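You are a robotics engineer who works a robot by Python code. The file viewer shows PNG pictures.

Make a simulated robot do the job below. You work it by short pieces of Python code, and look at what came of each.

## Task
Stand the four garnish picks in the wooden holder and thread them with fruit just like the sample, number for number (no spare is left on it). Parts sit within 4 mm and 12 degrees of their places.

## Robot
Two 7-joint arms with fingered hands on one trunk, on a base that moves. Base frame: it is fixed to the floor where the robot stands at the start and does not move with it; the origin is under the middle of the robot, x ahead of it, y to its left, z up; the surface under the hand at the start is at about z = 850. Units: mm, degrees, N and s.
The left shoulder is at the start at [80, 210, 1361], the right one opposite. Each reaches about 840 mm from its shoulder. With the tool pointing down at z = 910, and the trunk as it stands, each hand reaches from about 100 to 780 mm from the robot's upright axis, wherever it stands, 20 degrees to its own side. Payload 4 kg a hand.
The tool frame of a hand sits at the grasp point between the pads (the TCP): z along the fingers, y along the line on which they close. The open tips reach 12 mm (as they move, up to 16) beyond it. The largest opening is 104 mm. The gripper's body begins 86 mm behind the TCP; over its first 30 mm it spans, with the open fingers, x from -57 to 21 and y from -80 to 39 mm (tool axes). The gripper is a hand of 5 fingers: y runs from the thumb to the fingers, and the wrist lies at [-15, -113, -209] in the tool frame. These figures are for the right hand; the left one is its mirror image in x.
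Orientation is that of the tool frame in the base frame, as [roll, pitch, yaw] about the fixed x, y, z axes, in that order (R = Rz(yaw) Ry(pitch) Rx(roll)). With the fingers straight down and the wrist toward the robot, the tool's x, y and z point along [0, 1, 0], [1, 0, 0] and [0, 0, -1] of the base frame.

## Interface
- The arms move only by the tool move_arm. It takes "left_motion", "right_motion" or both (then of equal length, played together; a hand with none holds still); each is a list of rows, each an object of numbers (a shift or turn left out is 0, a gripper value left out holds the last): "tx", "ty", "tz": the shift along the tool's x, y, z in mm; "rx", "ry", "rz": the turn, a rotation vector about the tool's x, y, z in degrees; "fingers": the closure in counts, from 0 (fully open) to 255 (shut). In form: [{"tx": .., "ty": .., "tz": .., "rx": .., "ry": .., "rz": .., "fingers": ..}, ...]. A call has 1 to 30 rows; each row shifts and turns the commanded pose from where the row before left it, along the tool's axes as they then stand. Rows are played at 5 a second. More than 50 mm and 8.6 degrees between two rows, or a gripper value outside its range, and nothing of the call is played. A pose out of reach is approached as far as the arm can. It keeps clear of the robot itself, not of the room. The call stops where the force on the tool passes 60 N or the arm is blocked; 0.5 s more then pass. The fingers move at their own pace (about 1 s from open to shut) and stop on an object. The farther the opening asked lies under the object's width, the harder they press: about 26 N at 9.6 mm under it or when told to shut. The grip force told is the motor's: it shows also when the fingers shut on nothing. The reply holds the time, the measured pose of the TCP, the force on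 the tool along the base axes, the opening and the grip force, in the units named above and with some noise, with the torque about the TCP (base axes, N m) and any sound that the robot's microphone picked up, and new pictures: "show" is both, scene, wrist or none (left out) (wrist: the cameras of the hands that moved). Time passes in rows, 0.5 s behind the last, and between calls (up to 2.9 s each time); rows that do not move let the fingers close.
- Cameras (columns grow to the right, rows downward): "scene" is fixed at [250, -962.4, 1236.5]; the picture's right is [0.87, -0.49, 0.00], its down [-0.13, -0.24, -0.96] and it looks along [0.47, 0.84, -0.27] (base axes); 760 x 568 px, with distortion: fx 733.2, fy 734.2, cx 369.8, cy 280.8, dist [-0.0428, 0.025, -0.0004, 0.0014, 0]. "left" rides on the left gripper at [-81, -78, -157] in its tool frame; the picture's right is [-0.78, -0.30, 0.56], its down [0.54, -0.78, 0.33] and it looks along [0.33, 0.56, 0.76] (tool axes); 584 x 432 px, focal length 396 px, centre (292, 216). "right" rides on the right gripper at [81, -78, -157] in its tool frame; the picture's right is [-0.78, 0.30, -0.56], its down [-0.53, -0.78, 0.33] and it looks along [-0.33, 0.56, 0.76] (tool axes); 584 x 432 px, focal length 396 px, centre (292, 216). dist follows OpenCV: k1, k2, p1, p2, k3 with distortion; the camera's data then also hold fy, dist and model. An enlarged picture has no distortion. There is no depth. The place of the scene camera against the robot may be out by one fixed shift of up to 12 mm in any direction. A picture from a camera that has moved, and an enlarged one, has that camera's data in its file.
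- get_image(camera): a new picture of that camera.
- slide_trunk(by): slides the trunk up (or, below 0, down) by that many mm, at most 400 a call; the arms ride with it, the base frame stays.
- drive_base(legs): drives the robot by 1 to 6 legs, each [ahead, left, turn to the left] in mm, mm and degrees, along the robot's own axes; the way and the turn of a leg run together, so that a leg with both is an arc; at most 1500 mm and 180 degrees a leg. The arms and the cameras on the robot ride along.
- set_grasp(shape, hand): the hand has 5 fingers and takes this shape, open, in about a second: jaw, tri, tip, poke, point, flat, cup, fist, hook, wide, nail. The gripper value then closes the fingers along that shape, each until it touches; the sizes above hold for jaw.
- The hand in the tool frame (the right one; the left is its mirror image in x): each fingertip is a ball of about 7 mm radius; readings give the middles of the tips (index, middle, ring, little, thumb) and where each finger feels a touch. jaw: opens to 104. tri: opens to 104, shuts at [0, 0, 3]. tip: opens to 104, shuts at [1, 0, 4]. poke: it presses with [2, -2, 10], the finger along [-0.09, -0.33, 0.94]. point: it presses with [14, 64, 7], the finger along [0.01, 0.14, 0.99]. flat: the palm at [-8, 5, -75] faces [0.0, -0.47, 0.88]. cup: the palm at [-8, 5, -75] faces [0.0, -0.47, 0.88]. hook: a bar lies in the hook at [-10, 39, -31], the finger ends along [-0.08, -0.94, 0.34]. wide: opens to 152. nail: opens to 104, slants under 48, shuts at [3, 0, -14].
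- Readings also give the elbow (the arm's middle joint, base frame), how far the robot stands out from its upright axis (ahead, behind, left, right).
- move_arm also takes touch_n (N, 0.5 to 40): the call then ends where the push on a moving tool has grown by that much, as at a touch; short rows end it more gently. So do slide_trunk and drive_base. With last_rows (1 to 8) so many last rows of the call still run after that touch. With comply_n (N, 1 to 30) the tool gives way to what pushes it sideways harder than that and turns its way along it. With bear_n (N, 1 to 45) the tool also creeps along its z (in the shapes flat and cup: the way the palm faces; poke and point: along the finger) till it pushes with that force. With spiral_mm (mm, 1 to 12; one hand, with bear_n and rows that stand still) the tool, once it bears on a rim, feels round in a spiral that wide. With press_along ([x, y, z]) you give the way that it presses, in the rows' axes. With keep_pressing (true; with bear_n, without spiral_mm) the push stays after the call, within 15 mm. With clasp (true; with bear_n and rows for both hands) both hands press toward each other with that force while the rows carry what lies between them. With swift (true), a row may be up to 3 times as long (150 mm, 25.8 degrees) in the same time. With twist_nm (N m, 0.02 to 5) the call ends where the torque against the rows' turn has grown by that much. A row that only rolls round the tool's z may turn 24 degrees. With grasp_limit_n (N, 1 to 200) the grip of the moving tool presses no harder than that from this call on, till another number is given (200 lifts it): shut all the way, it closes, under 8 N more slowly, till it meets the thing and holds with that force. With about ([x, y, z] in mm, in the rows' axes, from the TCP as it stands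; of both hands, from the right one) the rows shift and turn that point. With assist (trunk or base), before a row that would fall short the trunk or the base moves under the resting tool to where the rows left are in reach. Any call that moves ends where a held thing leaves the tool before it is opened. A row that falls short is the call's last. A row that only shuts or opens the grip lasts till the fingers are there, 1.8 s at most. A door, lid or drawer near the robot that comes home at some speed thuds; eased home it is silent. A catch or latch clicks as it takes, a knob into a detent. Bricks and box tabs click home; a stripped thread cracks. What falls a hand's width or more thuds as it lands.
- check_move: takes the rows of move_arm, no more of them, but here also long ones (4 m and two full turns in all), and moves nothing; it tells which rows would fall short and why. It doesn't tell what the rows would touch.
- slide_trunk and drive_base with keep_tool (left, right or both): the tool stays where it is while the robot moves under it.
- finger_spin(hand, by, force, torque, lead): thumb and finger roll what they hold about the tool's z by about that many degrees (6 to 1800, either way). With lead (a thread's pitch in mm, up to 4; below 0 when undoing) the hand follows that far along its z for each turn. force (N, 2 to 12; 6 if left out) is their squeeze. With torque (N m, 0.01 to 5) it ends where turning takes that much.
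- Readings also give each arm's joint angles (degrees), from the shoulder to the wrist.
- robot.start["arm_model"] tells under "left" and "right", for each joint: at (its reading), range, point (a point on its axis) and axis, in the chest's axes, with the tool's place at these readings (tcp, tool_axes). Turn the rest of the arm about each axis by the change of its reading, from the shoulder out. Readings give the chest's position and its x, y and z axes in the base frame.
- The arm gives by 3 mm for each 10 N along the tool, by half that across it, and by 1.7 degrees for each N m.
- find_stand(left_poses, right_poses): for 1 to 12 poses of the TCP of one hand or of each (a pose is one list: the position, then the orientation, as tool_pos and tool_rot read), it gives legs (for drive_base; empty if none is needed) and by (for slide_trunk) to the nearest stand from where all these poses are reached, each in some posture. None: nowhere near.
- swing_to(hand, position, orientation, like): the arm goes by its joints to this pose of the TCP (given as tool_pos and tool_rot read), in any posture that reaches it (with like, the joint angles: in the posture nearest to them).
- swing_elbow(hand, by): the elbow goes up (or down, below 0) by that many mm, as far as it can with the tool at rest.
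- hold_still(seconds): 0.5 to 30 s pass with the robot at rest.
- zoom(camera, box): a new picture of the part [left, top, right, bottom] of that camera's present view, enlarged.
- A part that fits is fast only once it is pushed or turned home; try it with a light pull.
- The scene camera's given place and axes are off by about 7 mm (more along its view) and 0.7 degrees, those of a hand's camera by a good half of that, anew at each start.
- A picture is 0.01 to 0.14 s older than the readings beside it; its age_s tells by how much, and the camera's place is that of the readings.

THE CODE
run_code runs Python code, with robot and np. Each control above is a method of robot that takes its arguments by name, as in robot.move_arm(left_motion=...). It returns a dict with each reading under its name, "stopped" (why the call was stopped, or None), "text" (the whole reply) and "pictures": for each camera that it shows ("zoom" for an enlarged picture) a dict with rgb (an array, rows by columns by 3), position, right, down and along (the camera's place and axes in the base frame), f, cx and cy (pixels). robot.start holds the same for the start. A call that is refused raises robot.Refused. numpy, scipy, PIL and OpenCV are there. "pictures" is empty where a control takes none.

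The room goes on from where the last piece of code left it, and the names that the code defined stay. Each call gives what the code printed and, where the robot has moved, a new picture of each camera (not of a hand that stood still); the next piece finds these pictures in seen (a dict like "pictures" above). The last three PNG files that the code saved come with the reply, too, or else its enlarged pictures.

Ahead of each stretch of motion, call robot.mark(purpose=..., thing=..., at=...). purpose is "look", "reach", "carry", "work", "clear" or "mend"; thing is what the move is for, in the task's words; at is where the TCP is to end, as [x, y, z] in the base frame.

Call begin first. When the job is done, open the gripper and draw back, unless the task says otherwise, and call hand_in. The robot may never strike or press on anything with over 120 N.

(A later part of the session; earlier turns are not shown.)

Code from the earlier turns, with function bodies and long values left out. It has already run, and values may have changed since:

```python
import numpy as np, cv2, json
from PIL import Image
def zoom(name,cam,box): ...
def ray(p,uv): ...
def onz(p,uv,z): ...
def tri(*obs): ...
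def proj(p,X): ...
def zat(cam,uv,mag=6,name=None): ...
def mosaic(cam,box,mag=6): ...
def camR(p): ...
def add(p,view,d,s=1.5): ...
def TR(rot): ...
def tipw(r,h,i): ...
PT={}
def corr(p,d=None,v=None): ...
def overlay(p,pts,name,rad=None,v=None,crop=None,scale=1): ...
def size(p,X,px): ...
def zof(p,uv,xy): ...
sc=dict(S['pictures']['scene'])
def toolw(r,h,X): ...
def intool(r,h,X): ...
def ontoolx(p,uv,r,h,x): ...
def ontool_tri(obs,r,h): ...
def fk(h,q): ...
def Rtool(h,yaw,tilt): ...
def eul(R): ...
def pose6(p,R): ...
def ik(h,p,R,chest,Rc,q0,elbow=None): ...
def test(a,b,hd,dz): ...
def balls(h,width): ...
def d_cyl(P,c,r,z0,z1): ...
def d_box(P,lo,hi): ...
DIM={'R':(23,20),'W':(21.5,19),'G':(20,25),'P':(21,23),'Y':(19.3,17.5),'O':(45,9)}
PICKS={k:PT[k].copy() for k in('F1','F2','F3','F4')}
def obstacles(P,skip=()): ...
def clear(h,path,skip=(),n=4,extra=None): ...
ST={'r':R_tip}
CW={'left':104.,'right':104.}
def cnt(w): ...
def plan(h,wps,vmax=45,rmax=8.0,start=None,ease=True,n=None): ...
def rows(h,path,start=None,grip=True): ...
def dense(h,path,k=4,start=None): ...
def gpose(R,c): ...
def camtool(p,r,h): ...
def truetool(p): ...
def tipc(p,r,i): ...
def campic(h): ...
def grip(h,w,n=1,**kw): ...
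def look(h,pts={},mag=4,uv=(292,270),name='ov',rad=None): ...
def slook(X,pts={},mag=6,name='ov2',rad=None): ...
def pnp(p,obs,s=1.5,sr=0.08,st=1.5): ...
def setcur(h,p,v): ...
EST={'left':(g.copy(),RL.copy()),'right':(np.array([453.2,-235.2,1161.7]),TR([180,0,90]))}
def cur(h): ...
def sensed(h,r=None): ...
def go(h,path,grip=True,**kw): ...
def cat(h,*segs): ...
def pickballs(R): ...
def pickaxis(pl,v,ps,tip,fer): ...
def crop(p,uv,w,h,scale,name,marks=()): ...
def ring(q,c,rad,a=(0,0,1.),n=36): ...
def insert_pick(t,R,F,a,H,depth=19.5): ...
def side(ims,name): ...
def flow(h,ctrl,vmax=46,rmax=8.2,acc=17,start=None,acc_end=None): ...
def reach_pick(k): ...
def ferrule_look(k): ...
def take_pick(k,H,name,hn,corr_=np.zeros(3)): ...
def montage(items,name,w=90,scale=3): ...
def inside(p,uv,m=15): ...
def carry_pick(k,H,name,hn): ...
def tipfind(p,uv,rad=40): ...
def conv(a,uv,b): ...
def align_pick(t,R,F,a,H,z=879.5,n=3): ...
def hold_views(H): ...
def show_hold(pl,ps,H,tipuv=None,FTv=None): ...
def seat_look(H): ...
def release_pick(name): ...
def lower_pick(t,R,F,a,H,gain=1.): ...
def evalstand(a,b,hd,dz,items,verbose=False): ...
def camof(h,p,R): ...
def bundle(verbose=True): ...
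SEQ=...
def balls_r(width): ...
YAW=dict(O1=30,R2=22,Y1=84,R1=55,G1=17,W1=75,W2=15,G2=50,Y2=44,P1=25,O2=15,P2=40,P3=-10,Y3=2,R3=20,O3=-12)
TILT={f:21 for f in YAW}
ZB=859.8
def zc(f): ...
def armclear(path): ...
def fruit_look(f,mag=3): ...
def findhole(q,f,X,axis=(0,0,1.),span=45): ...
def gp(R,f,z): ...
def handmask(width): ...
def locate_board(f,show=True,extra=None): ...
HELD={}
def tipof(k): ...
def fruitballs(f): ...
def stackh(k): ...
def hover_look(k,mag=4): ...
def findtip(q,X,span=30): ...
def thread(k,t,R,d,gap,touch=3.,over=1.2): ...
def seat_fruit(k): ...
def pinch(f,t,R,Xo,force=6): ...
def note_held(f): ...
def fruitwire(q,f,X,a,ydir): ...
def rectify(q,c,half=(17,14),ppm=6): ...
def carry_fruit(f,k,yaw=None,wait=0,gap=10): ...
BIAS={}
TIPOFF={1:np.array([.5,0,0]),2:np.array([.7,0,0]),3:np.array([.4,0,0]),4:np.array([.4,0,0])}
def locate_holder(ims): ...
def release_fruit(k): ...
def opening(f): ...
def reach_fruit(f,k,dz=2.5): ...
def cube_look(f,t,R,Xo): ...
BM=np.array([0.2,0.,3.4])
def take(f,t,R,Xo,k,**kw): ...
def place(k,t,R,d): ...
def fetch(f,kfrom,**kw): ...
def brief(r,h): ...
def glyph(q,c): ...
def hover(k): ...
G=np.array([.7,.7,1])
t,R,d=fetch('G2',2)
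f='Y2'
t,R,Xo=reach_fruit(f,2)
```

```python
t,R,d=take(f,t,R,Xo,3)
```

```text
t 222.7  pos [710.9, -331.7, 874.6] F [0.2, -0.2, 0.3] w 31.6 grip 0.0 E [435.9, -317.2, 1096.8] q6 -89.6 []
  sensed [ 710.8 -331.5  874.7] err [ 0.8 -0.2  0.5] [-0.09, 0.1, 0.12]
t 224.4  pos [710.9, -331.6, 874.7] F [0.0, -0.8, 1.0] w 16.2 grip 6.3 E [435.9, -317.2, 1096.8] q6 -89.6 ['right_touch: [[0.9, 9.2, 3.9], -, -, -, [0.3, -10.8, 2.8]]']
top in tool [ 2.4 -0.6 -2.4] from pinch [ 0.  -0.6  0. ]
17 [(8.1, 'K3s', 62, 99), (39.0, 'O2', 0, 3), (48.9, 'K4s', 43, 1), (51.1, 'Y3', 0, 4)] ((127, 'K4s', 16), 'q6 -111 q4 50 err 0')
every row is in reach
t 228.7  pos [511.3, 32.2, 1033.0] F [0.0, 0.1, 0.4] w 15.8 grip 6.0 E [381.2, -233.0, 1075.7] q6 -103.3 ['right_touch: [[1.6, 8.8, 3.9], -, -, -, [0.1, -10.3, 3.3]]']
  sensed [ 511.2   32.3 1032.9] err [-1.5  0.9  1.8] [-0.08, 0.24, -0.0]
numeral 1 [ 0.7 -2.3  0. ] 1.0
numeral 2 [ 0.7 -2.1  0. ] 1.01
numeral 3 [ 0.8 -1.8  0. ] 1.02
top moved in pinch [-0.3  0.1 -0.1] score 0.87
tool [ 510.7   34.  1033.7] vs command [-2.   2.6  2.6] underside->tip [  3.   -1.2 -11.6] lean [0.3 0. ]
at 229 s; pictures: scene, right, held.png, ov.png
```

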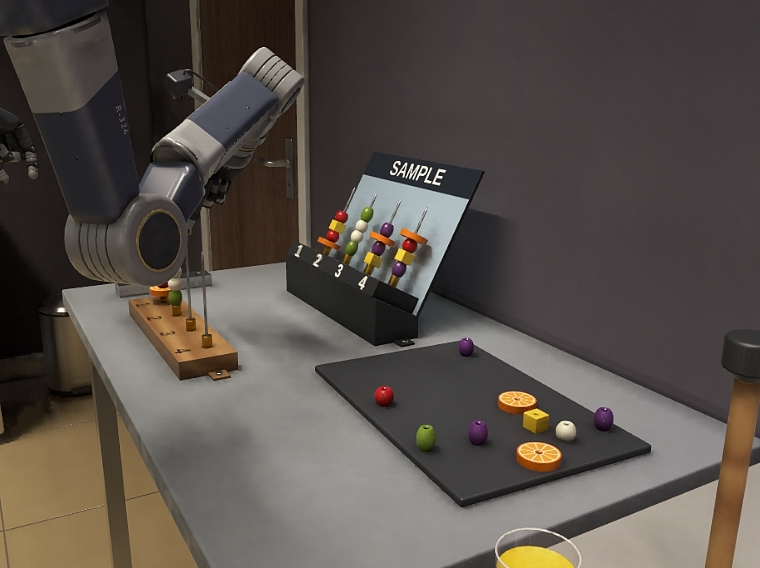

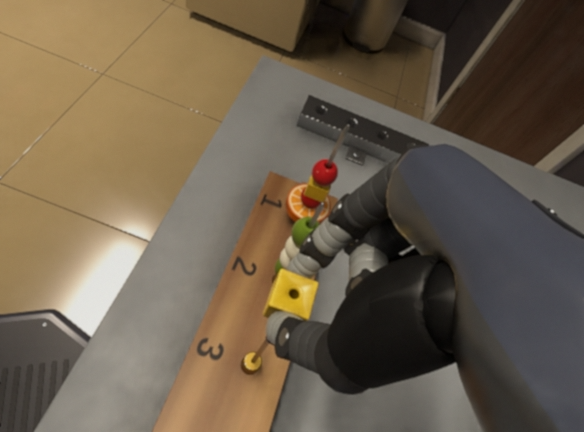

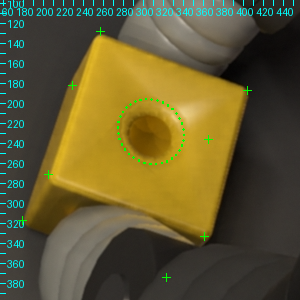

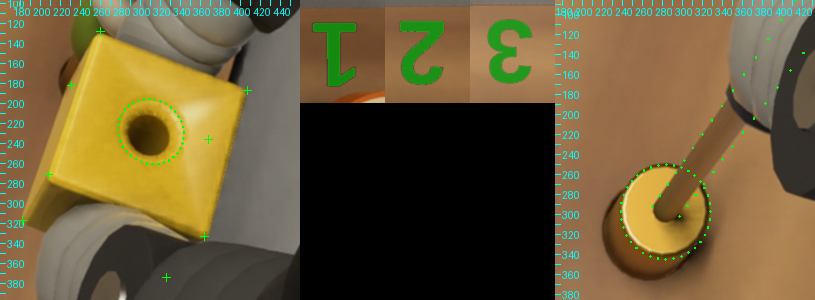

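```python
TIPOFF[3]=np.array([.1,.1,0])
place(3,t,R,(d+[-.3,.1,0])*G)
BIAS[3]=np.array([0,2.,1.5])
t,R,d=fetch('P1',3)
```

```text
t 235.6 STOP stopped in row 30 (right hand): the force on the tool changed by as much as was asked; the pos [515.1, 30.8, 907.7] F [0.2, -0.7, 1.7] w 15.7 grip 6.2 E [350.7, -246.0, 1065.8] q6 -86.5 ['right_touch: [[1.0, 9.2, 4.3], -, -, -, [1.2, -11.1, 3.1]]']
  sensed [515.2  31.  907.2] err [ 2.7 -2.2  1.9] [-0.12, -0.03, 0.0]
underside - seat [ 2.1 -1.7  1.1]
t 237.3  pos [515.6, 31.1, 910.2] F [0.7, -0.5, -0.5] w 30.7 grip 0.2 E [350.7, -246.0, 1065.8] q6 -86.9 []
  sensed [515.1  30.5 910.5] err [-0.1 -0.6 -0.2] [0.06, 0.02, 0.01]
16 [(12.9, 'K3s', 0, 0), (17.6, 'K3f', 0, 0), (22.0, 'sample', 32, 0), (27.8, 'holder', 0, 1)] [(3.7, 'Y2', 0, 0), (5.0, 'P1', 55, 1)] ((68, 'K4s', 0), 'q6 -90 q4 37 err 0')
every row is in reach
t 241.2  pos [830.9, -207.5, 878.2] F [-0.5, -0.4, -0.3] w 31.4 grip 0.0 E [473.4, -272.0, 1115.3] q6 -62.2 []
  sensed [ 831.  -207.6  877.8] err [0.8 0.3 0.1] [0.25, -0.13, -0.08]
pnp [-1.03, 0.58, -0.38, 0.01, 0.02, 0.01] res [-0.2, 0.1]
tool [ 830.1 -207.1  877.1] sensed-tool [ 0.9 -0.5  0.7] fruit [ 829.7 -206.6  882.8] [ 0. -0.  0.] ['P1']
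offset [ 0.2 -0.8 -1.9] in tool [-0.7 -0.2 -0.3]
t 241.9  pos [831.2, -208.4, 876.6] F [-0.2, -0.4, -0.5] w 31.4 grip 0.1 E [473.4, -272.0, 1115.3] q6 -62.1 []
  sensed [ 831.1 -208.5  876.9] err [ 0.9 -0.6  1.7] [-0.06, -0.01, 0.03]
t 243.6  pos [831.1, -208.5, 876.7] F [0.1, 0.3, 0.6] w 13.8 grip 6.4 E [473.4, -272.0, 1115.3] q6 -62.1 ['right_touch: [[-1.0, 8.5, 4.0], -, -, -, [0.4, -10.6, 3.8]]']
top in tool [ 2.9 -1.4 -6.1] from pinch [-0.8 -1.4 -0.3]
17 [(8.5, 'K3s', 62, 99), (28.8, 'sample', 19, 0), (51.3, 'K4s', 43, 1), (55.4, 'K2s', 62, 0)] ((128, 'K4s', 16), 'q6 -107 q4 39 err 0')
every row is in reach
t 248.1  pos [513.6, 28.7, 1032.5] F [1.5, 0.1, 0.8] w 12.8 grip 5.5 E [386.7, -228.3, 1075.1] q6 -104.0 ['right_touch: [[-0.2, 8.6, 4.3], -, -, -, [1.6, -10.8, 3.9]]']
  sensed [ 513.1   29.4 1033.3] err [ 0.5 -2.3  0.8] [-0.25, -0.16, 0.13]
numeral 1 [ 0.9 -2.2  0. ] 0.98
numeral 2 [ 0.9 -2.1  0. ] 1.02
numeral 3 [ 1. -2.  0.] 1.03
top moved in pinch [-0.   0.6 -0. ] score 0.85
tool [ 512.2   31.1 1033.9] vs command [-0.4 -0.6  1.4] underside->tip [ 0.4  2.2 -9.9] lean [-0.1  0.2]
at 248 s; pictures: scene, seat.png, held.png, ov.png
```

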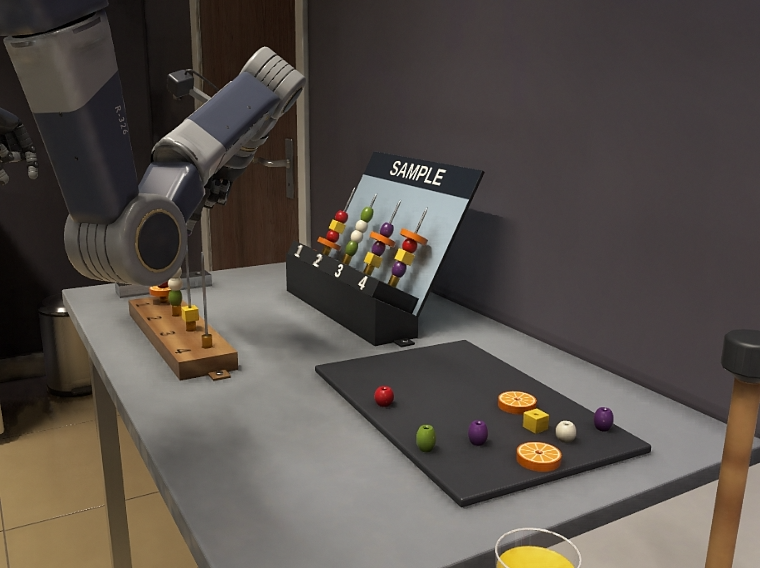

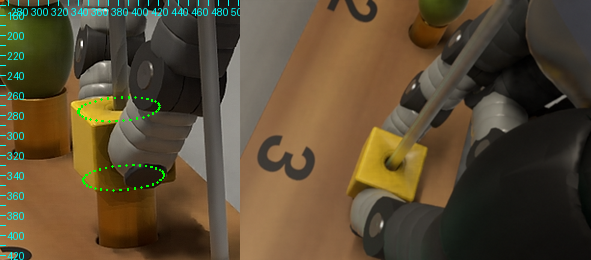

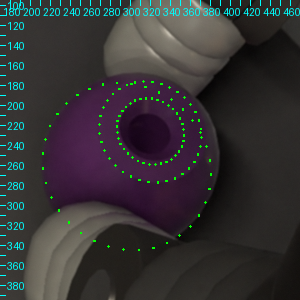

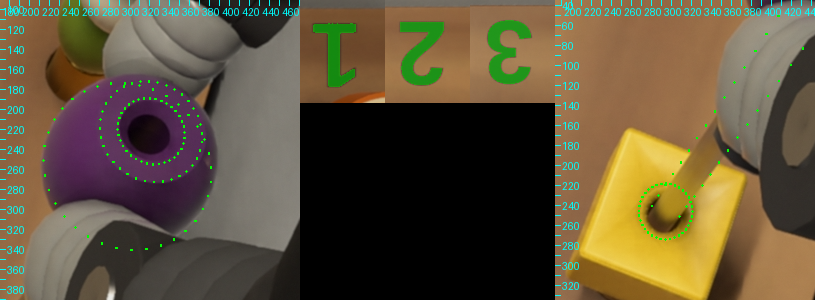

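```python
place(3,t,R,d*G)
TILT.update(O2=10,O3=10)
def zc(f): return ZB+{'O':10.5,'G':13,'P':12.3}.get(f[0],11.3)
f='O2';t,R,Xo=reach_fruit(f,3,dz=4)
```

```text
t 254.4 STOP stopped in row 29 (right hand): the force on the tool changed by as much as was asked; the pos [512.1, 31.9, 927.4] F [-0.3, 0.8, 2.2] w 12.8 grip 6.0 E [349.2, -246.9, 1065.2] q6 -89.2 ['right_touch: [[0.7, 9.0, 3.8], -, -, -, [0.5, -10.0, 3.9]]']
  sensed [512.6  31.9 927.3] err [ 0.1 -0.7  2.6] [-0.07, -0.05, -0.05]
underside - seat [ 0.1 -1.2  1.8]
t 256.2  pos [511.1, 32.2, 928.9] F [0.1, -0.1, -0.5] w 31.4 grip 0.0 E [349.2, -246.9, 1065.2] q6 -89.5 []
  sensed [510.6  33.1 929.1] err [-2.1  1.2 -1.7] [0.0, 0.0, 0.05]
17 [(15.6, 'K3s', 0, 2), (18.7, 'Y2', 0, 1), (25.0, 'Y3', 64, 1), (25.3, 'G2', 0, 0)] [(5.8, 'O2', 64, 1), (8.6, 'P1', 0, 1)] ((77, 'K4s', 0), 'q6 -91 q4 55 err 0')
every row is in reach
t 260.7  pos [784.0, -367.6, 873.1] F [0.2, -0.8, 0.7] w 53.3 grip 0.2 E [430.3, -291.8, 1091.9] q6 -66.2 []
  sensed [ 784.1 -367.2  873.7] err [-0.5  1.9 -3.9] [0.36, 0.01, 0.11]
pnp [-0.21, 0.95, -0.28, 0.02, 0.01, 0.01] res [-0.2, -0.1]
tool [ 784.1 -365.8  874. ] sensed-tool [ 0.1 -1.4 -0.3] fruit [ 784.4 -368.4  868.7] [ 0. -0.  0.] ['O2']
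offset [ 0.5 -3.4 -0.4] in tool [-3.3 -0.4 -0.6]
at 261 s; pictures: scene, right, seat.png, ov.png
```

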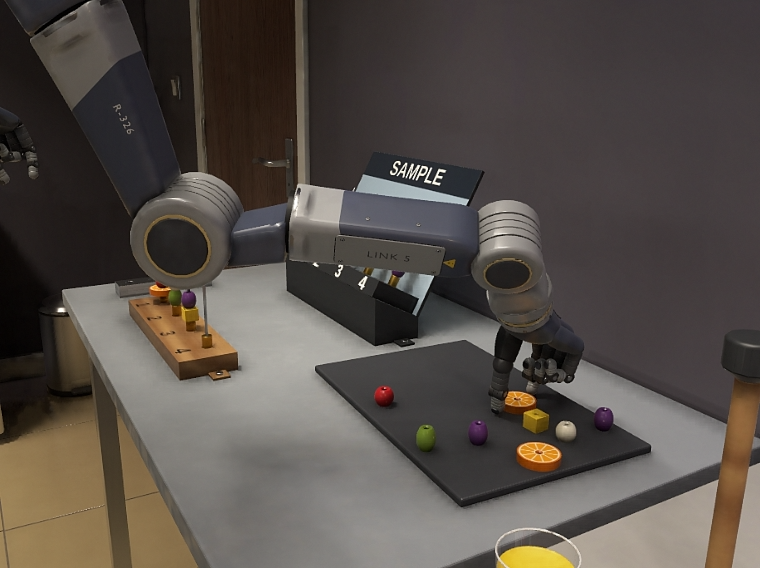

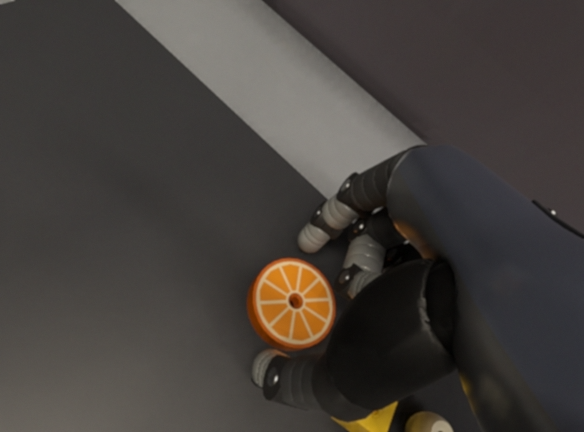

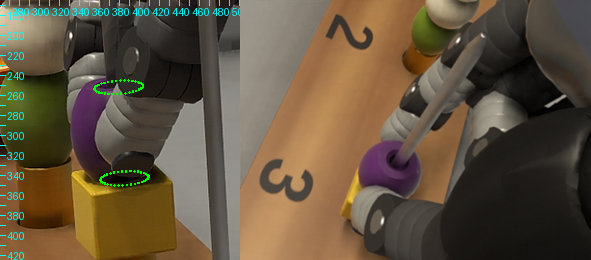

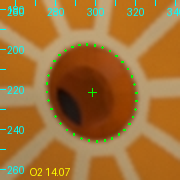

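```python
def orange_down(f,t,R,Xo):
    EST['right']=(t,R);e=np.r_[Xo[:2],zc(f)]-R@BM;e[:2]=t[:2]+(e-t)[:2]*.85;e[2]=min(t[2],e[2]+.3)
    r=go('right',[(e,R,52),(e,R,52)])
    r=robot.move_arm(right_motion=[{},{},{}],bear_n=3);ST['r']=r;brief(r,'right');print(r['right_fingertips'][0],r['right_fingertips'][4])
    t,R,Xo=locate_board(f);dd=Xo-(t+R@BM);print('offset',dd,'in tool',R.T@(dd*[1,1,0]));EST['right']=(t,R);return t,R,Xo
t,R,Xo=orange_down(f,t,R,Xo)
s=slook(PT[f]+[0,0,20],{f:PT[f]})
```

```text
t 261.1  pos [786.9, -371.3, 875.2] F [0.0, -1.1, 0.3] w 53.3 grip 0.0 E [431.7, -292.3, 1091.8] q6 -66.4 []
  sensed [ 786.4 -370.9  875.3] err [ 1.8 -2.2  1.4] [-0.09, 0.12, -0.05]
t 262.0  pos [786.3, -370.2, 871.8] F [0.6, 0.0, 2.0] w 53.3 grip 0.0 E [431.7, -291.6, 1091.6] q6 -65.8 ['right_touch: [-, -, -, -, [-5.3, -37.8, 11.2]]']
[0.2, 33.3, 4.5] [-0.3, -33.6, 3.0]
pnp [-0.42, 0.42, -0.29, 0.01, 0.01, 0.0] res [-0.1, 0.0]
tool [ 785.6 -368.4  871.1] sensed-tool [ 0.6 -1.1  0.5] fruit [ 784.4 -368.4  868.7] [ 0. -0.  0.] ['O2']
offset [-1.  -0.8  0.9] in tool [-0.5 -1.1 -0.1]
at 262 s; pictures: scene, ov.png, ov2.png
```

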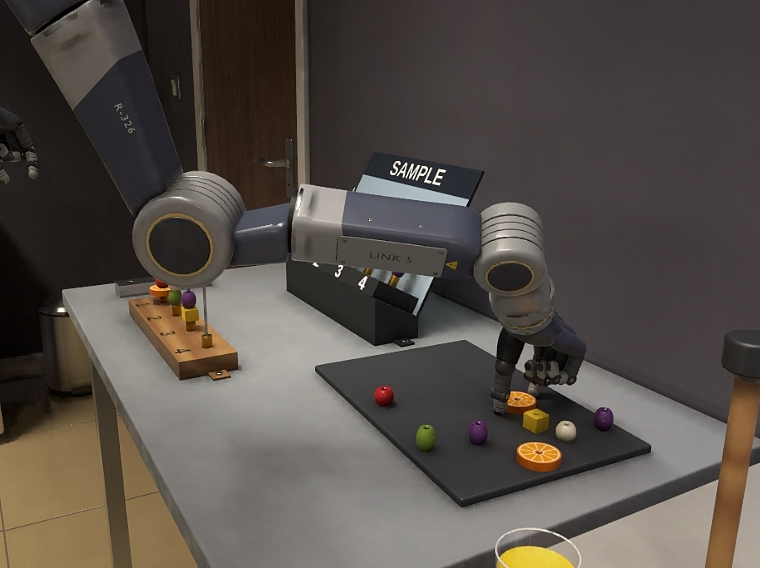

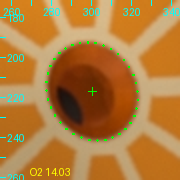

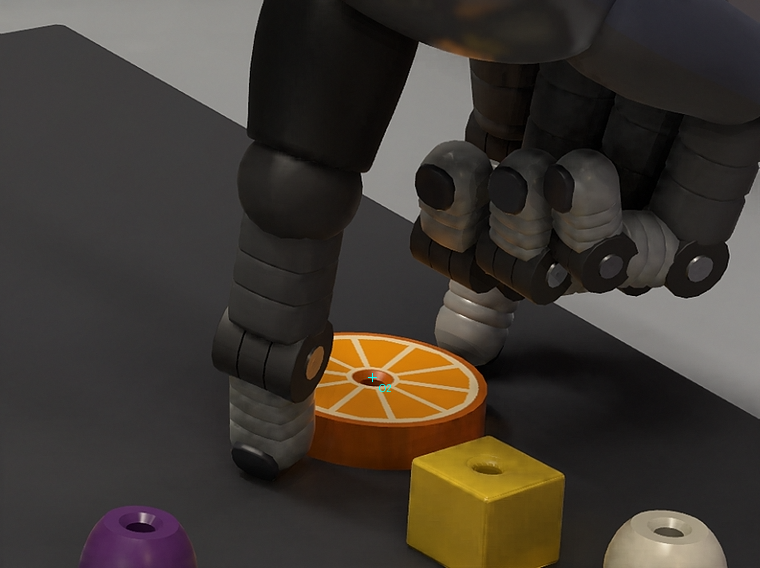

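```python
def orange_pinch(f):
    r=robot.move_arm(right_motion=[{'fingers':255},{},{}],grasp_limit_n=5,bear_n=3);ST['r']=r;CW['right']=0.;brief(r,'right');print(r['right_fingertips'][0],r['right_fingertips'][4])
    EST['right']=((cur('right')[0]+sensed('right')[0])/2,sensed('right')[1]);note_held(f).save('held.png');return r
r=orange_pinch(f)
s=slook(PT[f]+[0,0,20],{f:PT[f]})
```

```text
t 263.5  pos [785.7, -369.1, 872.2] F [-0.1, 0.0, 1.8] w 37.5 grip 4.7 E [427.8, -292.8, 1094.1] q6 -65.9 ['right_touch: [[0.1, 18.4, 4.2], -, -, -, [-2.7, -26.5, 7.0]]']
[0.6, 24.4, 4.6] [0.9, -29.0, 2.1]
top in tool [-0.5 -1.9  2.9] from pinch [-0.8 -1.9 -0.1]
at 264 s; pictures: scene, right, held.png, ov2.png
```

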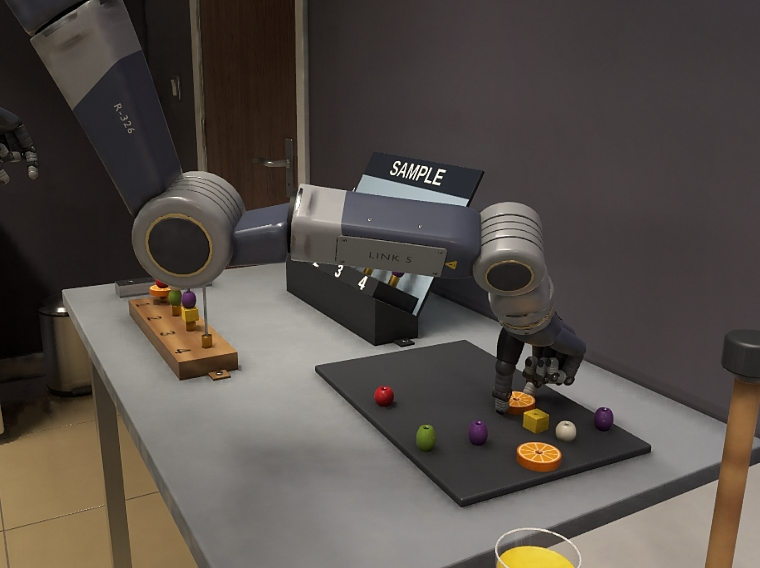

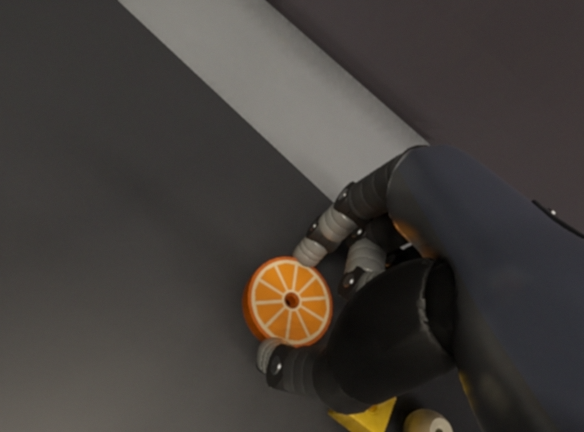

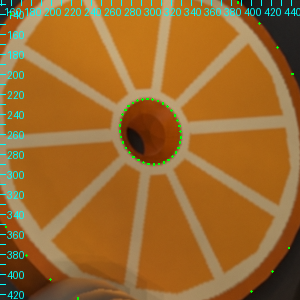

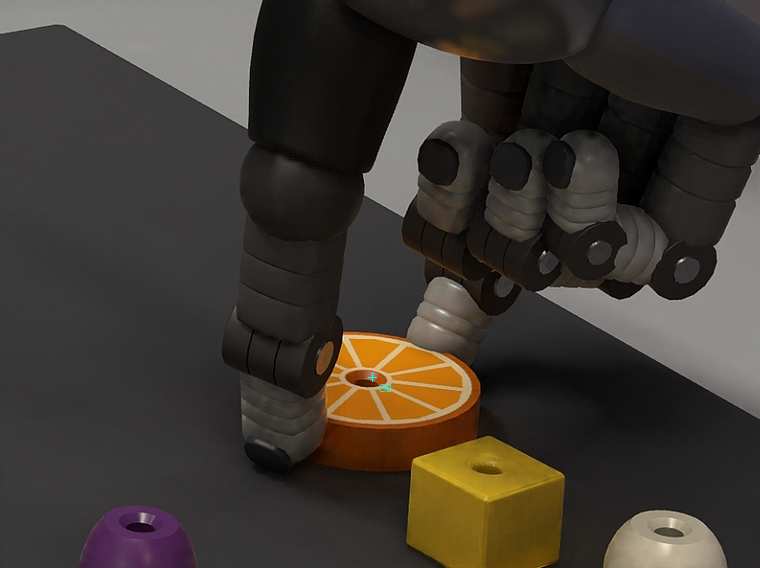

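```python
BIAS[3]=np.array([0,1.2,1.5])
r=carry_fruit(f,3);print(r['right_fingertips'][0],r['right_fingertips'][4]);assert not r['stopped']
t,R,d=hover(3)
```

```text
19 [(8.4, 'K3s', 70, 99), (22.8, 'Y3', 0, 99), (39.3, 'K4s', 48, 99), (41.8, 'K2s', 70, 0)] ((134, 'K4s', 18), 'q6 -104 q4 55 err 0')
every row is in reach
t 268.3  pos [512.4, 31.8, 1027.3] F [0.3, -0.4, -0.3] w 38.0 grip 2.9 E [365.7, -240.8, 1069.2] q6 -98.9 ['right_touch: [[0.1, 19.7, 3.9], -, -, -, [-1.6, -22.8, 3.2]]']
  sensed [ 511.5   31.2 1027.2] err [-0.5 -1.8 -1. ] [-0.32, -0.01, 0.09]
[0.6, 24.4, 4.6] [0.9, -29.0, 2.1]
numeral 1 [-0.2 -2.5  0. ] 0.98
numeral 2 [-0.1 -2.5  0. ] 1.02
numeral 3 [ 0.2 -2.6  0. ] 1.03
top moved in pinch [-0.1  0.4 -0. ] score 15.20
tool [ 511.5   33.2 1027.6] vs command [-0.6  0.3 -0.6] underside->tip [ 0.5  0.7 -7.9] lean [-0.   0.3]
at 268 s; pictures: scene, right, ov.png
```

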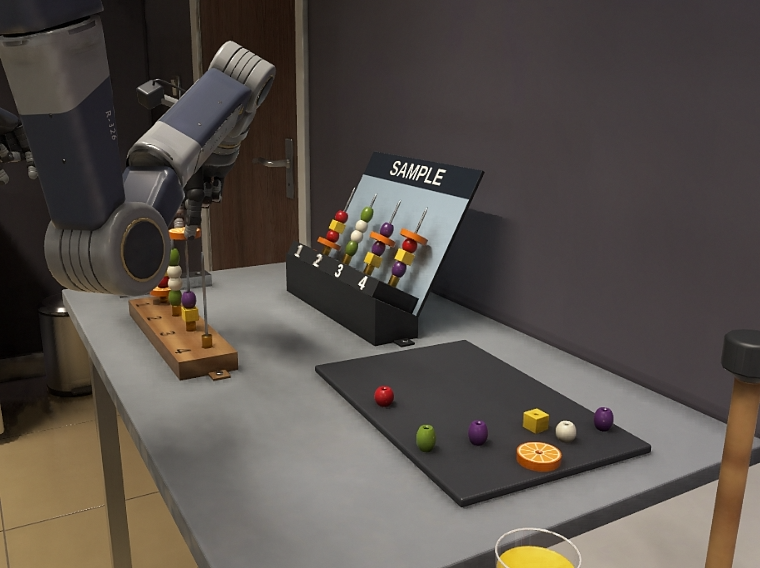

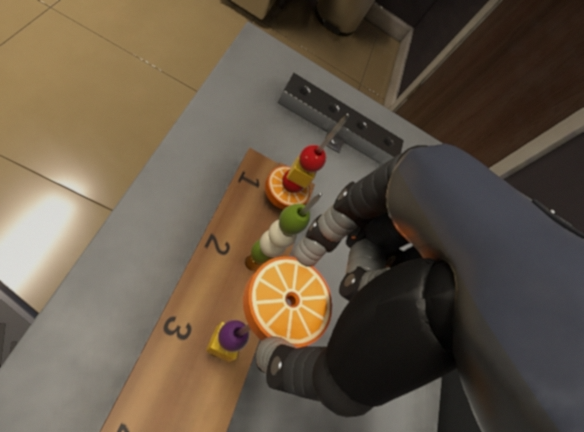

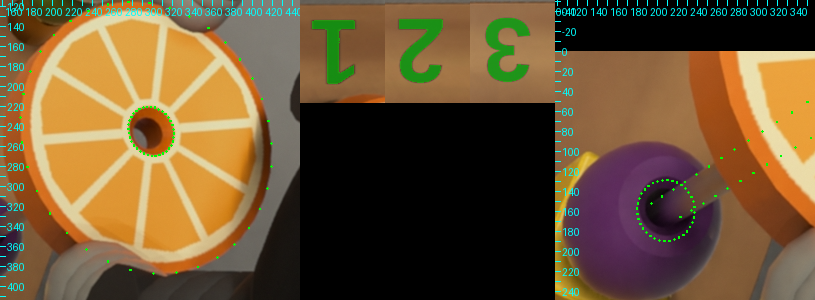

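```python
def place(k,t,R,d):
    f=HELD['f'];hh=DIM[f[0]][1];assert np.linalg.norm(d[:2])<6 and 5<-d[2]<16
    r=thread(k,t,R,d[:2],-d[2],over=.8);B=PICKS['K%d'%k]+[0,0,stackh(k)]
    ts,Rs=sensed('right');e=ts+Rs@HELD['top']-[0,0,hh]-B;print('underside - seat',e)
    ps=zat('scene',proj(corr(sc),B+[0,0,15]),6)[0];qs=corr(ps);rr={'O':22,'Y':9.6}.get(f[0],5.7)
    side([crop(ps,proj(qs,B+[0,0,12]),240,260,1,None,[ring(qs,B,rr),ring(qs,B+[0,0,hh],rr)]),Image.fromarray(zat('right',(310,270),2.4)[0]['rgb']).resize((351,260))],'seat')
    assert -2.5<e[2]<3.2 and np.linalg.norm(e[:2])<5 and r['right_finger_force']>1.5 and np.linalg.norm(r['right_force'][:2])<5
    release_fruit(k)
place(3,t,R,d*G)
t,R,d=fetch('P2',3)
```

```text
t 274.0 STOP stopped in row 24 (right hand): the force on the tool changed by as much as was asked; the pos [510.6, 31.6, 944.1] F [-0.3, 0.0, 3.0] w 38.5 grip 3.1 E [333.9, -258.1, 1063.6] q6 -86.1 ['right_touch: [[1.5, 19.1, 4.0], -, -, -, [0.2, -22.3, 1.5]]']
  sensed [510.8  32.9 944.7] err [-1.1 -0.8  1.3] [-0.01, -0.07, 0.01]
underside - seat [-1.1 -0.9  0.5]
t 275.6  pos [512.1, 31.9, 947.4] F [-0.5, 0.0, -0.4] w 54.9 grip 0.1 E [333.9, -255.3, 1063.6] q6 -86.7 []
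  sensed [512.   32.5 947.4] err [ 1.2 -0.4 -0.7] [-0.04, 0.01, 0.11]
17 [(11.2, 'K3s', 0, 2), (21.4, 'G2', 0, 0), (21.7, 'P1', 0, 1), (22.1, 'Y3', 64, 3)] [(5.0, 'P2', 59, 1), (6.8, 'O2', 0, 1)] ((92, 'K4s', 0), 'q6 -102 q4 40 err 0')
every row is in reach
t 279.4  pos [686.8, -423.0, 872.4] F [0.2, -0.8, 2.7] w 31.6 grip 0.0 E [446.9, -353.6, 1111.6] q6 -92.8 ['right_touch: [-, -, -, -, [-4.9, -25.9, 12.4]]']
  sensed [ 687.6 -422.4  872.9] err [-1.2 -2.7 -4.8] [0.24, 0.09, -0.36]
pnp [-2.11, 0.19, -0.94, -0.01, 0.03, 0.03] res [-0.4, -0.5, -0.0, 0.2, 0.1, 0.5]
tool [ 686.3 -421.7  872.5] sensed-tool [ 1.3 -0.7  0.4] fruit [ 687.9 -418.8  882.8] [ 0.  -0.1  0. ] ['P2', 'R3', 'G3']
offset [2.5 1.8 2.7] in tool [-0.2  3.1 -0.1]
t 280.9  pos [689.7, -419.7, 875.7] F [-0.1, 0.1, -0.4] w 31.6 grip 0.0 E [447.3, -352.4, 1113.9] q6 -93.2 []
  sensed [ 689.1 -419.4  875.7] err [0.3 0.5 0.5] [-0.06, -0.03, 0.09]
t 282.6  pos [690.1, -419.5, 876.0] F [-0.1, -0.1, -0.3] w 13.7 grip 6.7 E [447.3, -352.4, 1113.9] q6 -93.2 ['right_touch: [[-1.5, 10.7, 4.0], -, -, -, [0.3, -6.8, 3.6]]']
top in tool [ 2.6  2.2 -6.8] from pinch [-1.3  2.2 -0.5]
19 [(8.5, 'K3s', 70, 99), (32.2, 'G3', 0, 1), (32.4, 'Y3', 0, 3), (36.1, 'O3', 0, 99)] ((129, 'K4s', 18), 'q6 -115 q4 42 err 0')
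every row is in reach
t 287.4  pos [512.4, 28.6, 1034.9] F [-0.1, 0.6, 0.5] w 13.3 grip 6.4 E [403.8, -259.8, 1077.2] q6 -99.0 ['right_touch: [[-0.7, 10.4, 4.0], -, -, -, [1.4, -7.4, 3.6]]']
  sensed [ 511.9   30.2 1034.6] err [-0.1  1.4  2.7] [-0.19, -0.05, -0.15]
numeral 1 [ 1.  -1.5  0. ] 0.99
numeral 2 [ 1.1 -1.5  0. ] 1.01
numeral 3 [ 1.2 -1.5  0. ] 1.04
top moved in pinch [-0.2 -0.1 -0.1] score 0.84
tool [ 511.    31.5 1035. ] vs command [-1.   2.6  3. ] underside->tip [  0.9  -1.2 -11.5] lean [-0.   0.1]
at 287 s; pictures: scene, right, seat.png, held.png, ov.png
```

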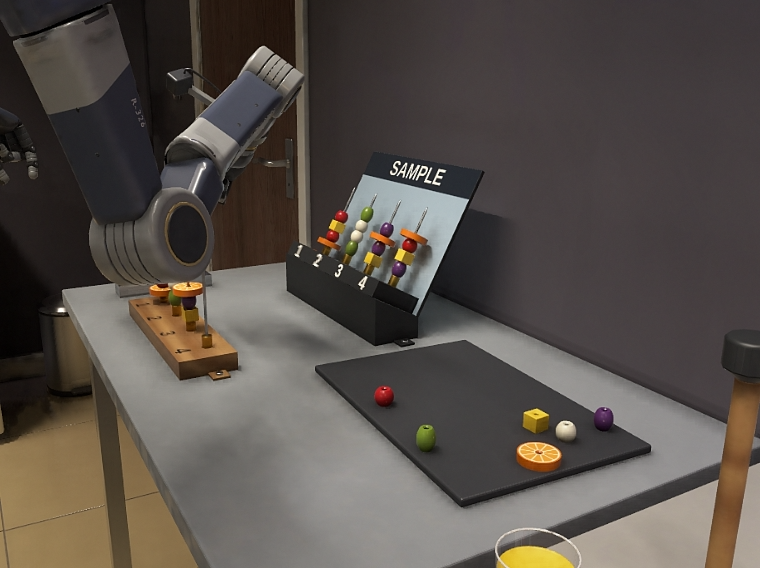

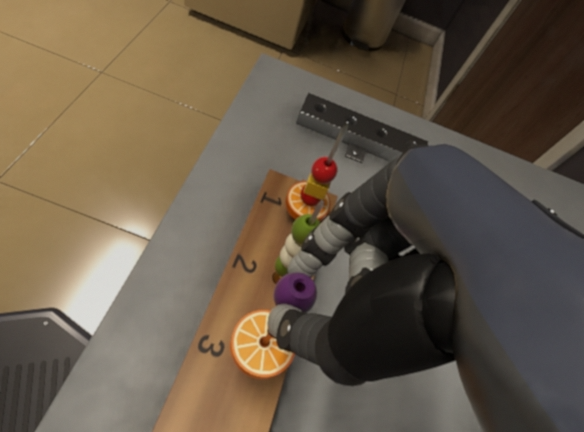

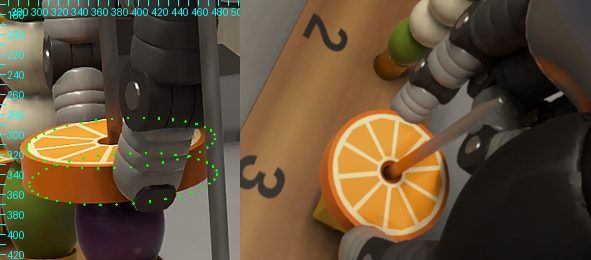

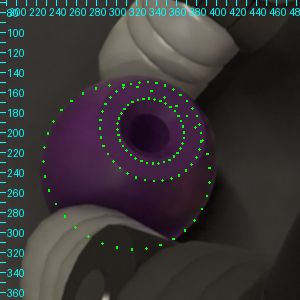

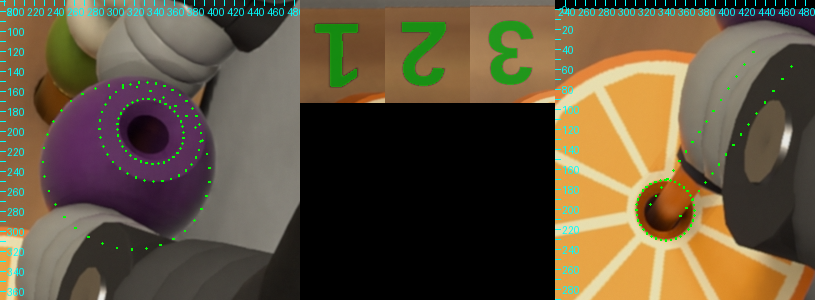

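```python
place(3,t,R,d*G)
ch=np.array(ST['r']['chest position']);Rc=np.array(ST['r']['chest axes']).T;sh=ch+Rc@[76,-210,0]
for tl in(21,10):
  for yw in(0,20,40,60,75,90):
    o=''
    for z in(1060,1035,905):
        q_,e,E,m=ik('right',[512,-46,z],Rtool('right',yw,tl),ch,Rc,np.array([10,35,-10,70,40,-90,-40.]),sh+Rc@[0,-40,-400]);o+=' | e%.0f %s E%s'%(e,np.round(q_).astype(int).tolist(),np.round(E).astype(int).tolist())
    print(tl,yw,o)
```

```text
t 292.4 STOP stopped in row 22 (right hand): the force on the tool changed by as much as was asked; the pos [513.4, 28.8, 958.1] F [-0.8, -0.6, 1.0] w 13.5 grip 5.9 E [370.8, -263.4, 1067.5] q6 -90.2 ['right_touch: [[0.3, 10.2, 3.6], -, -, -, [0.6, -6.9, 5.0]]']
  sensed [513.   29.4 958.3] err [ 1.3 -1.2  2.1] [-0.05, -0.01, 0.0]
underside - seat [ 1.2 -0.7  1.3]
t 294.3  pos [513.9, 27.5, 962.1] F [0.0, -0.1, -0.1] w 30.4 grip 0.0 E [370.8, -263.4, 1067.5] q6 -90.8 []
  sensed [514.   28.1 961.8] err [ 1.  -1.3  0. ] [0.0, -0.1, -0.1]
21 0  | e0 [-37, -11, 12, 134, -17, -86, 58] E[266, -337, 1071] | e0 [-37, -15, 11, 131, -18, -79, 61] E[257, -356, 1077] | e0 [-37, -23, 8, 109, -24, -53, 75] E[241, -391, 1094]
21 20  | e0 [-26, -11, 17, 133, 7, -81, 28] E[252, -325, 1070] | e0 [-24, -15, 15, 130, 7, -74, 28] E[239, -341, 1076] | e0 [-23, -23, 10, 109, 7, -45, 28] E[214, -372, 1093]
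21 40  | e0 [-9, -3, 14, 128, 27, -90, 0] E[268, -286, 1063] | e0 [-18, -8, 22, 125, 28, -84, -1] E[255, -305, 1067] | e0 [-15, -17, 16, 105, 32, -56, -12] E[222, -337, 1080]
21 60  | e0 [38, 7, -30, 119, 41, -100, -15] E[316, -280, 1062] | e0 [33, 3, -23, 117, 39, -97, -21] E[295, -275, 1061] | e0 [-16, -7, 24, 98, 41, -74, -36] E[255, -302, 1066]
21 75  | e0 [30, 13, -21, 112, 49, -107, -25] E[351, -275, 1066] | e0 [34, 10, -25, 109, 47, -103, -29] E[336, -279, 1063] | e0 [22, 1, -11, 92, 42, -87, -50] E[285, -273, 1062]
21 90  | e0 [23, 19, -16, 104, 53, -114, -35] E[382, -264, 1073] | e0 [25, 17, -19, 102, 51, -111, -39] E[368, -269, 1069] | e0 [34, 9, -29, 85, 46, -93, -57] E[327, -280, 1063]
10 0  | e0 [-14, -1, -16, 129, -27, -99, 52] E[285, -290, 1062] | e0 [-35, -6, 5, 127, -27, -93, 55] E[278, -311, 1065] | e0 [-43, -16, 9, 108, -28, -68, 72] E[265, -365, 1079]
10 20  | e0 [-26, -4, 7, 132, -9, -91, 28] E[273, -301, 1064] | e0 [-34, -9, 14, 129, -8, -84, 31] E[266, -325, 1069] | e0 [-33, -20, 10, 110, -11, -55, 40] E[241, -371, 1086]
10 40  | e0 [-9, -2, 3, 130, 11, -91, 2] E[274, -286, 1063] | e0 [-25, -7, 19, 128, 12, -84, 3] E[263, -309, 1066] | e0 [-24, -18, 14, 108, 14, -54, 1] E[230, -353, 1082]
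10 60  | e0 [34, 4, -32, 125, 29, -98, -17] E[305, -279, 1061] | e0 [10, 0, -7, 122, 27, -94, -22] E[281, -277, 1062] | e0 [-21, -12, 20, 104, 31, -66, -31] E[244, -324, 1072]
10 75  | e0 [31, 10, -27, 119, 39, -104, -28] E[335, -277, 1063] | e0 [36, 6, -32, 117, 37, -100, -32] E[316, -280, 1062] | e0 [-18, -5, 22, 99, 36, -77, -49] E[263, -296, 1065]
10 90  | e0 [24, 16, -20, 112, 46, -110, -39] E[363, -269, 1068] | e0 [28, 12, -24, 110, 44, -106, -43] E[346, -275, 1065] | e0 [25, 2, -18, 94, 38, -88, -63] E[289, -275, 1061]
at 294 s; pictures: scene, right, seat.png
```

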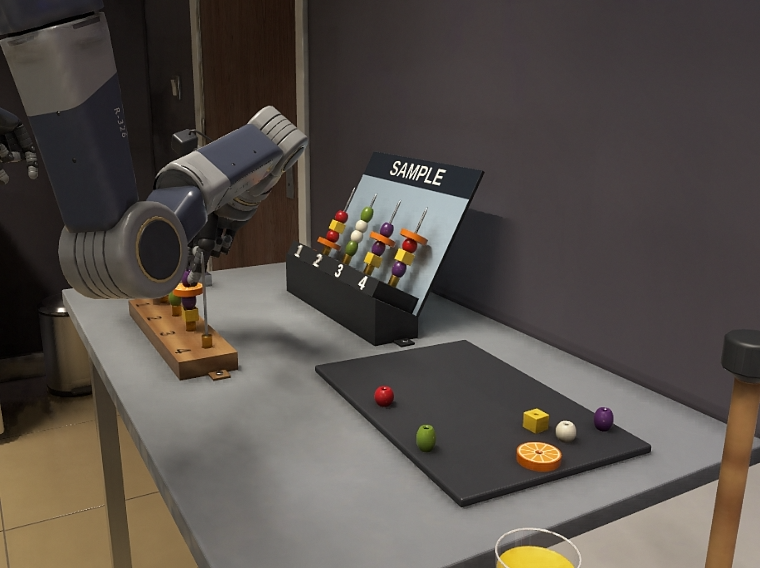

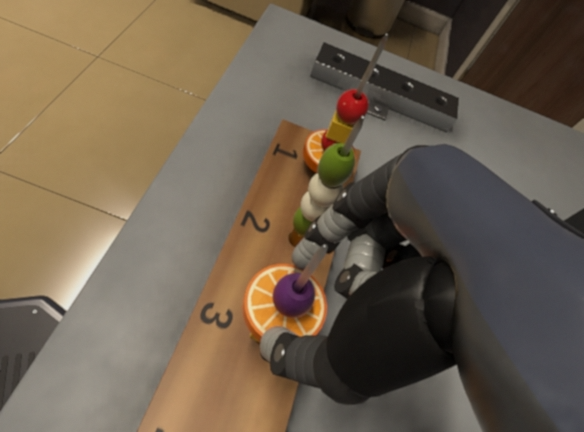

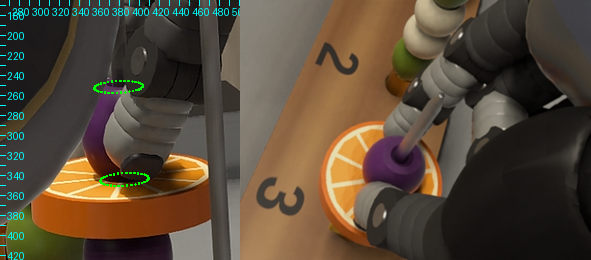

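```python
YAW.update(R3=25);PYW=dict(P3=10,Y3=0,R3=25,O3=5)
def fetch(f,kfrom,dz=4.5,**kw):
    t,R,Xo=reach_fruit(f,kfrom,dz=dz);assert np.linalg.norm((Xo-PT[f])[:2])<1.2 and np.linalg.norm((Xo-t-R@BM)[:2])<5
    return take(f,t,R,Xo,dict(SEQ)[f],**kw)
BIAS[4]=np.array([0,0,1.])
t,R,d=fetch('P3',3,yaw=PYW['P3'])
```

```text
20 [(11.1, 'K3s', 0, 0), (11.7, 'W3', 76, 1), (14.2, 'O2', 0, 0), (24.8, 'P1', 0, 0)] [(2.8, 'P2', 0, 0), (5.0, 'P3', 72, 1)] ((98, 'K4s', 0), 'q6 -95 q4 34 err 0')
every row is in reach
t 298.8  pos [831.6, -460.1, 878.5] F [-0.3, 0.6, 0.3] w 30.5 grip 0.0 E [463.7, -360.6, 1124.9] q6 -53.3 []
  sensed [ 832.  -459.9  878.8] err [ 3.2  1.2 -0.9] [0.17, 0.05, 0.46]
pnp [-0.9, 0.64, -0.46, 0.01, 0.02, 0.0] res [-0.2, 0.2]
tool [ 831.6 -459.1  878.7] sensed-tool [ 0.5 -0.8  0.1] fruit [ 829.1 -459.8  882.8] [ 0. -0.  0.] ['P3']
offset [-2.7 -2.1 -3.5] in tool [-2.3 -2.3 -0.9]
t 300.2  pos [828.9, -461.1, 873.9] F [-0.5, 0.4, 0.5] w 30.5 grip 0.1 E [460.0, -361.6, 1125.9] q6 -53.3 []
  sensed [ 828.7 -460.8  873.9] err [-0.1  0.4 -1.3] [-0.03, 0.01, 0.11]
t 301.7  pos [828.8, -461.0, 873.7] F [0.0, 0.5, -0.1] w 13.6 grip 6.2 E [460.0, -361.6, 1125.9] q6 -53.4 ['right_touch: [[-1.6, 11.6, 3.6], -, -, -, [0.9, -8.8, 3.2]]']
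top in tool [ 2.5  2.6 -8. ] from pinch [-1.8  2.6 -0.7]
Traceback (most recent call last):
  File "code91", line 6, in <module>
    t,R,d=fetch('P3',3,yaw=PYW['P3'])
          ~~~~~^^^^^^^^^^^^^^^^^^^^^^
  File "code91", line 4, in fetch
    return take(f,t,R,Xo,dict(SEQ)[f],**kw)
  File "code75", line 5, in take
    assert np.linalg.norm((HELD['top']-BM-HELD['ax']*((HELD['top']-BM)@HELD['ax'])))<3.2
           ^^^^^^^^^^^^^^^^^^^^^^^^^^^^^^^^^^^^^^^^^^^^^^^^^^^^^^^^^^^^^^^^^^^^^^^^^^^^^
AssertionError
at 302 s; pictures: scene, right, ov.png, held.png
```

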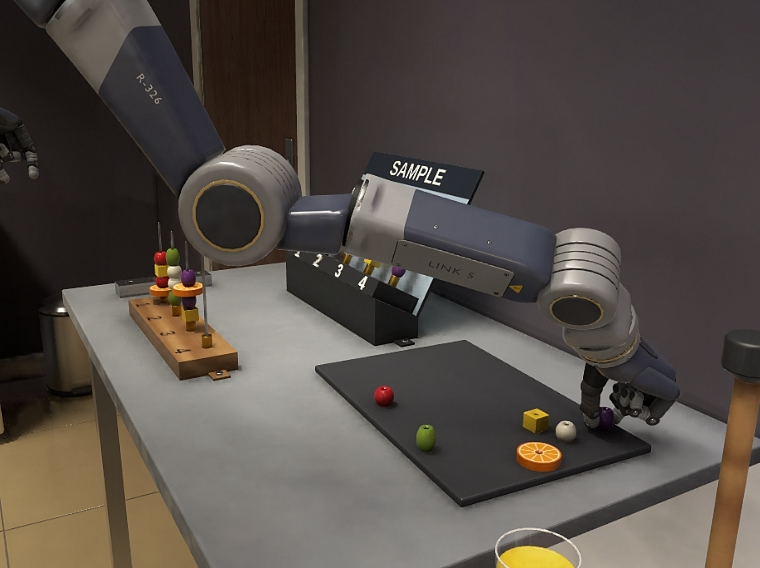

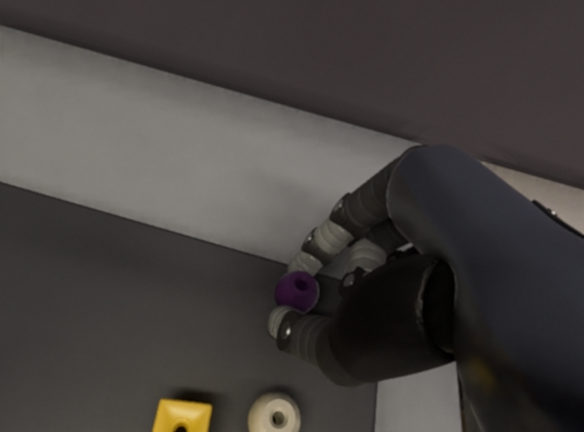

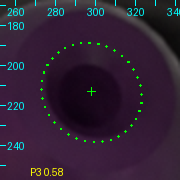

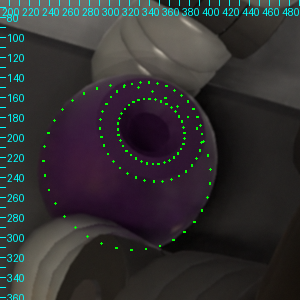

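```python
f='P3';r=carry_fruit(f,4,yaw=PYW[f]);assert not r['stopped']
t,R,d=hover(4)
```

```text
20 [(9.0, 'K4s', 74, 99), (19.8, 'W3', 0, 1), (38.3, 'Y3', 0, 1), (64.5, 'O3', 0, 1)] ((149, 'O3', 0), 'q6 -86 q4 35 err 0')
every row is in reach
t 306.8  pos [509.4, -46.8, 1029.6] F [0.2, 0.0, -0.9] w 14.2 grip 5.7 E [179.3, -289.9, 1088.4] q6 -71.2 ['right_touch: [[0.1, 11.5, 3.7], -, -, -, [0.1, -9.0, 3.2]]']
  sensed [ 509.8  -46.6 1030.4] err [ 0.4 -0.9 -1. ] [-0.02, 0.13, -0.26]
numeral 2 [-0.2 -0.8  0. ] 1.02
numeral 3 [-0.1 -1.   0. ] 1.03
numeral 4 [ 0.1 -1.   0. ] 1.06
top moved in pinch [ 0.4 -0.3  0.2] score 0.78
tool [ 509.8  -45.6 1030.4] vs command [ 0.5  0.1 -1. ] underside->tip [ 0.3 -0.4 -8. ] lean [ 0.1 -0. ]
at 307 s; pictures: scene, right, ov.png
```

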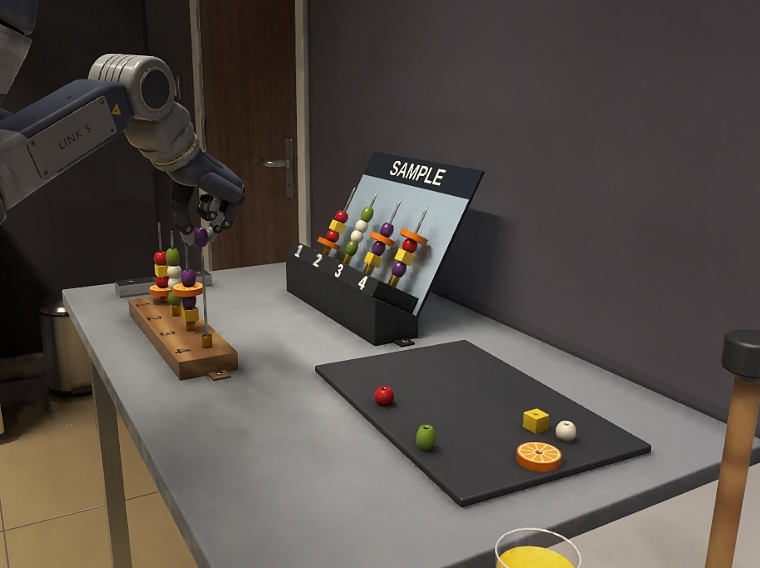

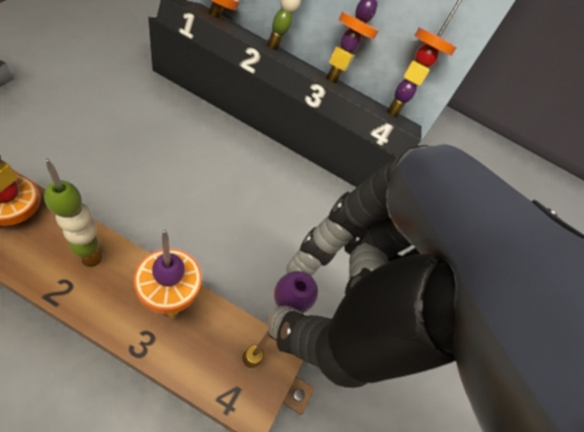

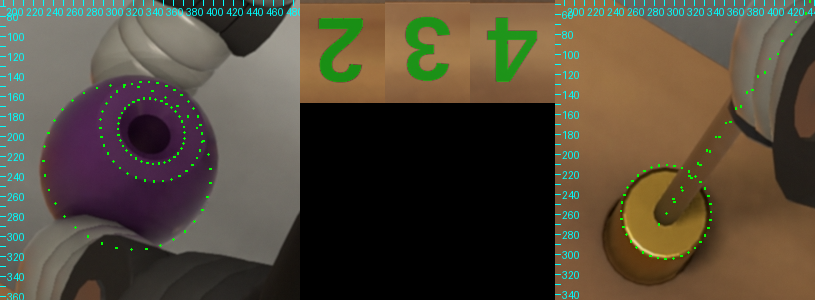

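```python
def scene_hover(k,t,R):
    f=HELD['f'];dd,hh=DIM[f[0]];T=tipof(k)+TIPOFF[k];n=R@HELD['ax'];X=t+R@HELD['top']
    ps=zat('scene',proj(corr(sc),T),6)[0];qs=corr(ps);crop(ps,proj(qs,T+[0,0,14]),220,220,2,'ov2',[proj(qs,T),ring(qs,X-n*hh/2,dd/2),ring(qs,X-n*hh,4)])
scene_hover(4,t,R)
```

```text
at 307 s; pictures: ov2.png
```

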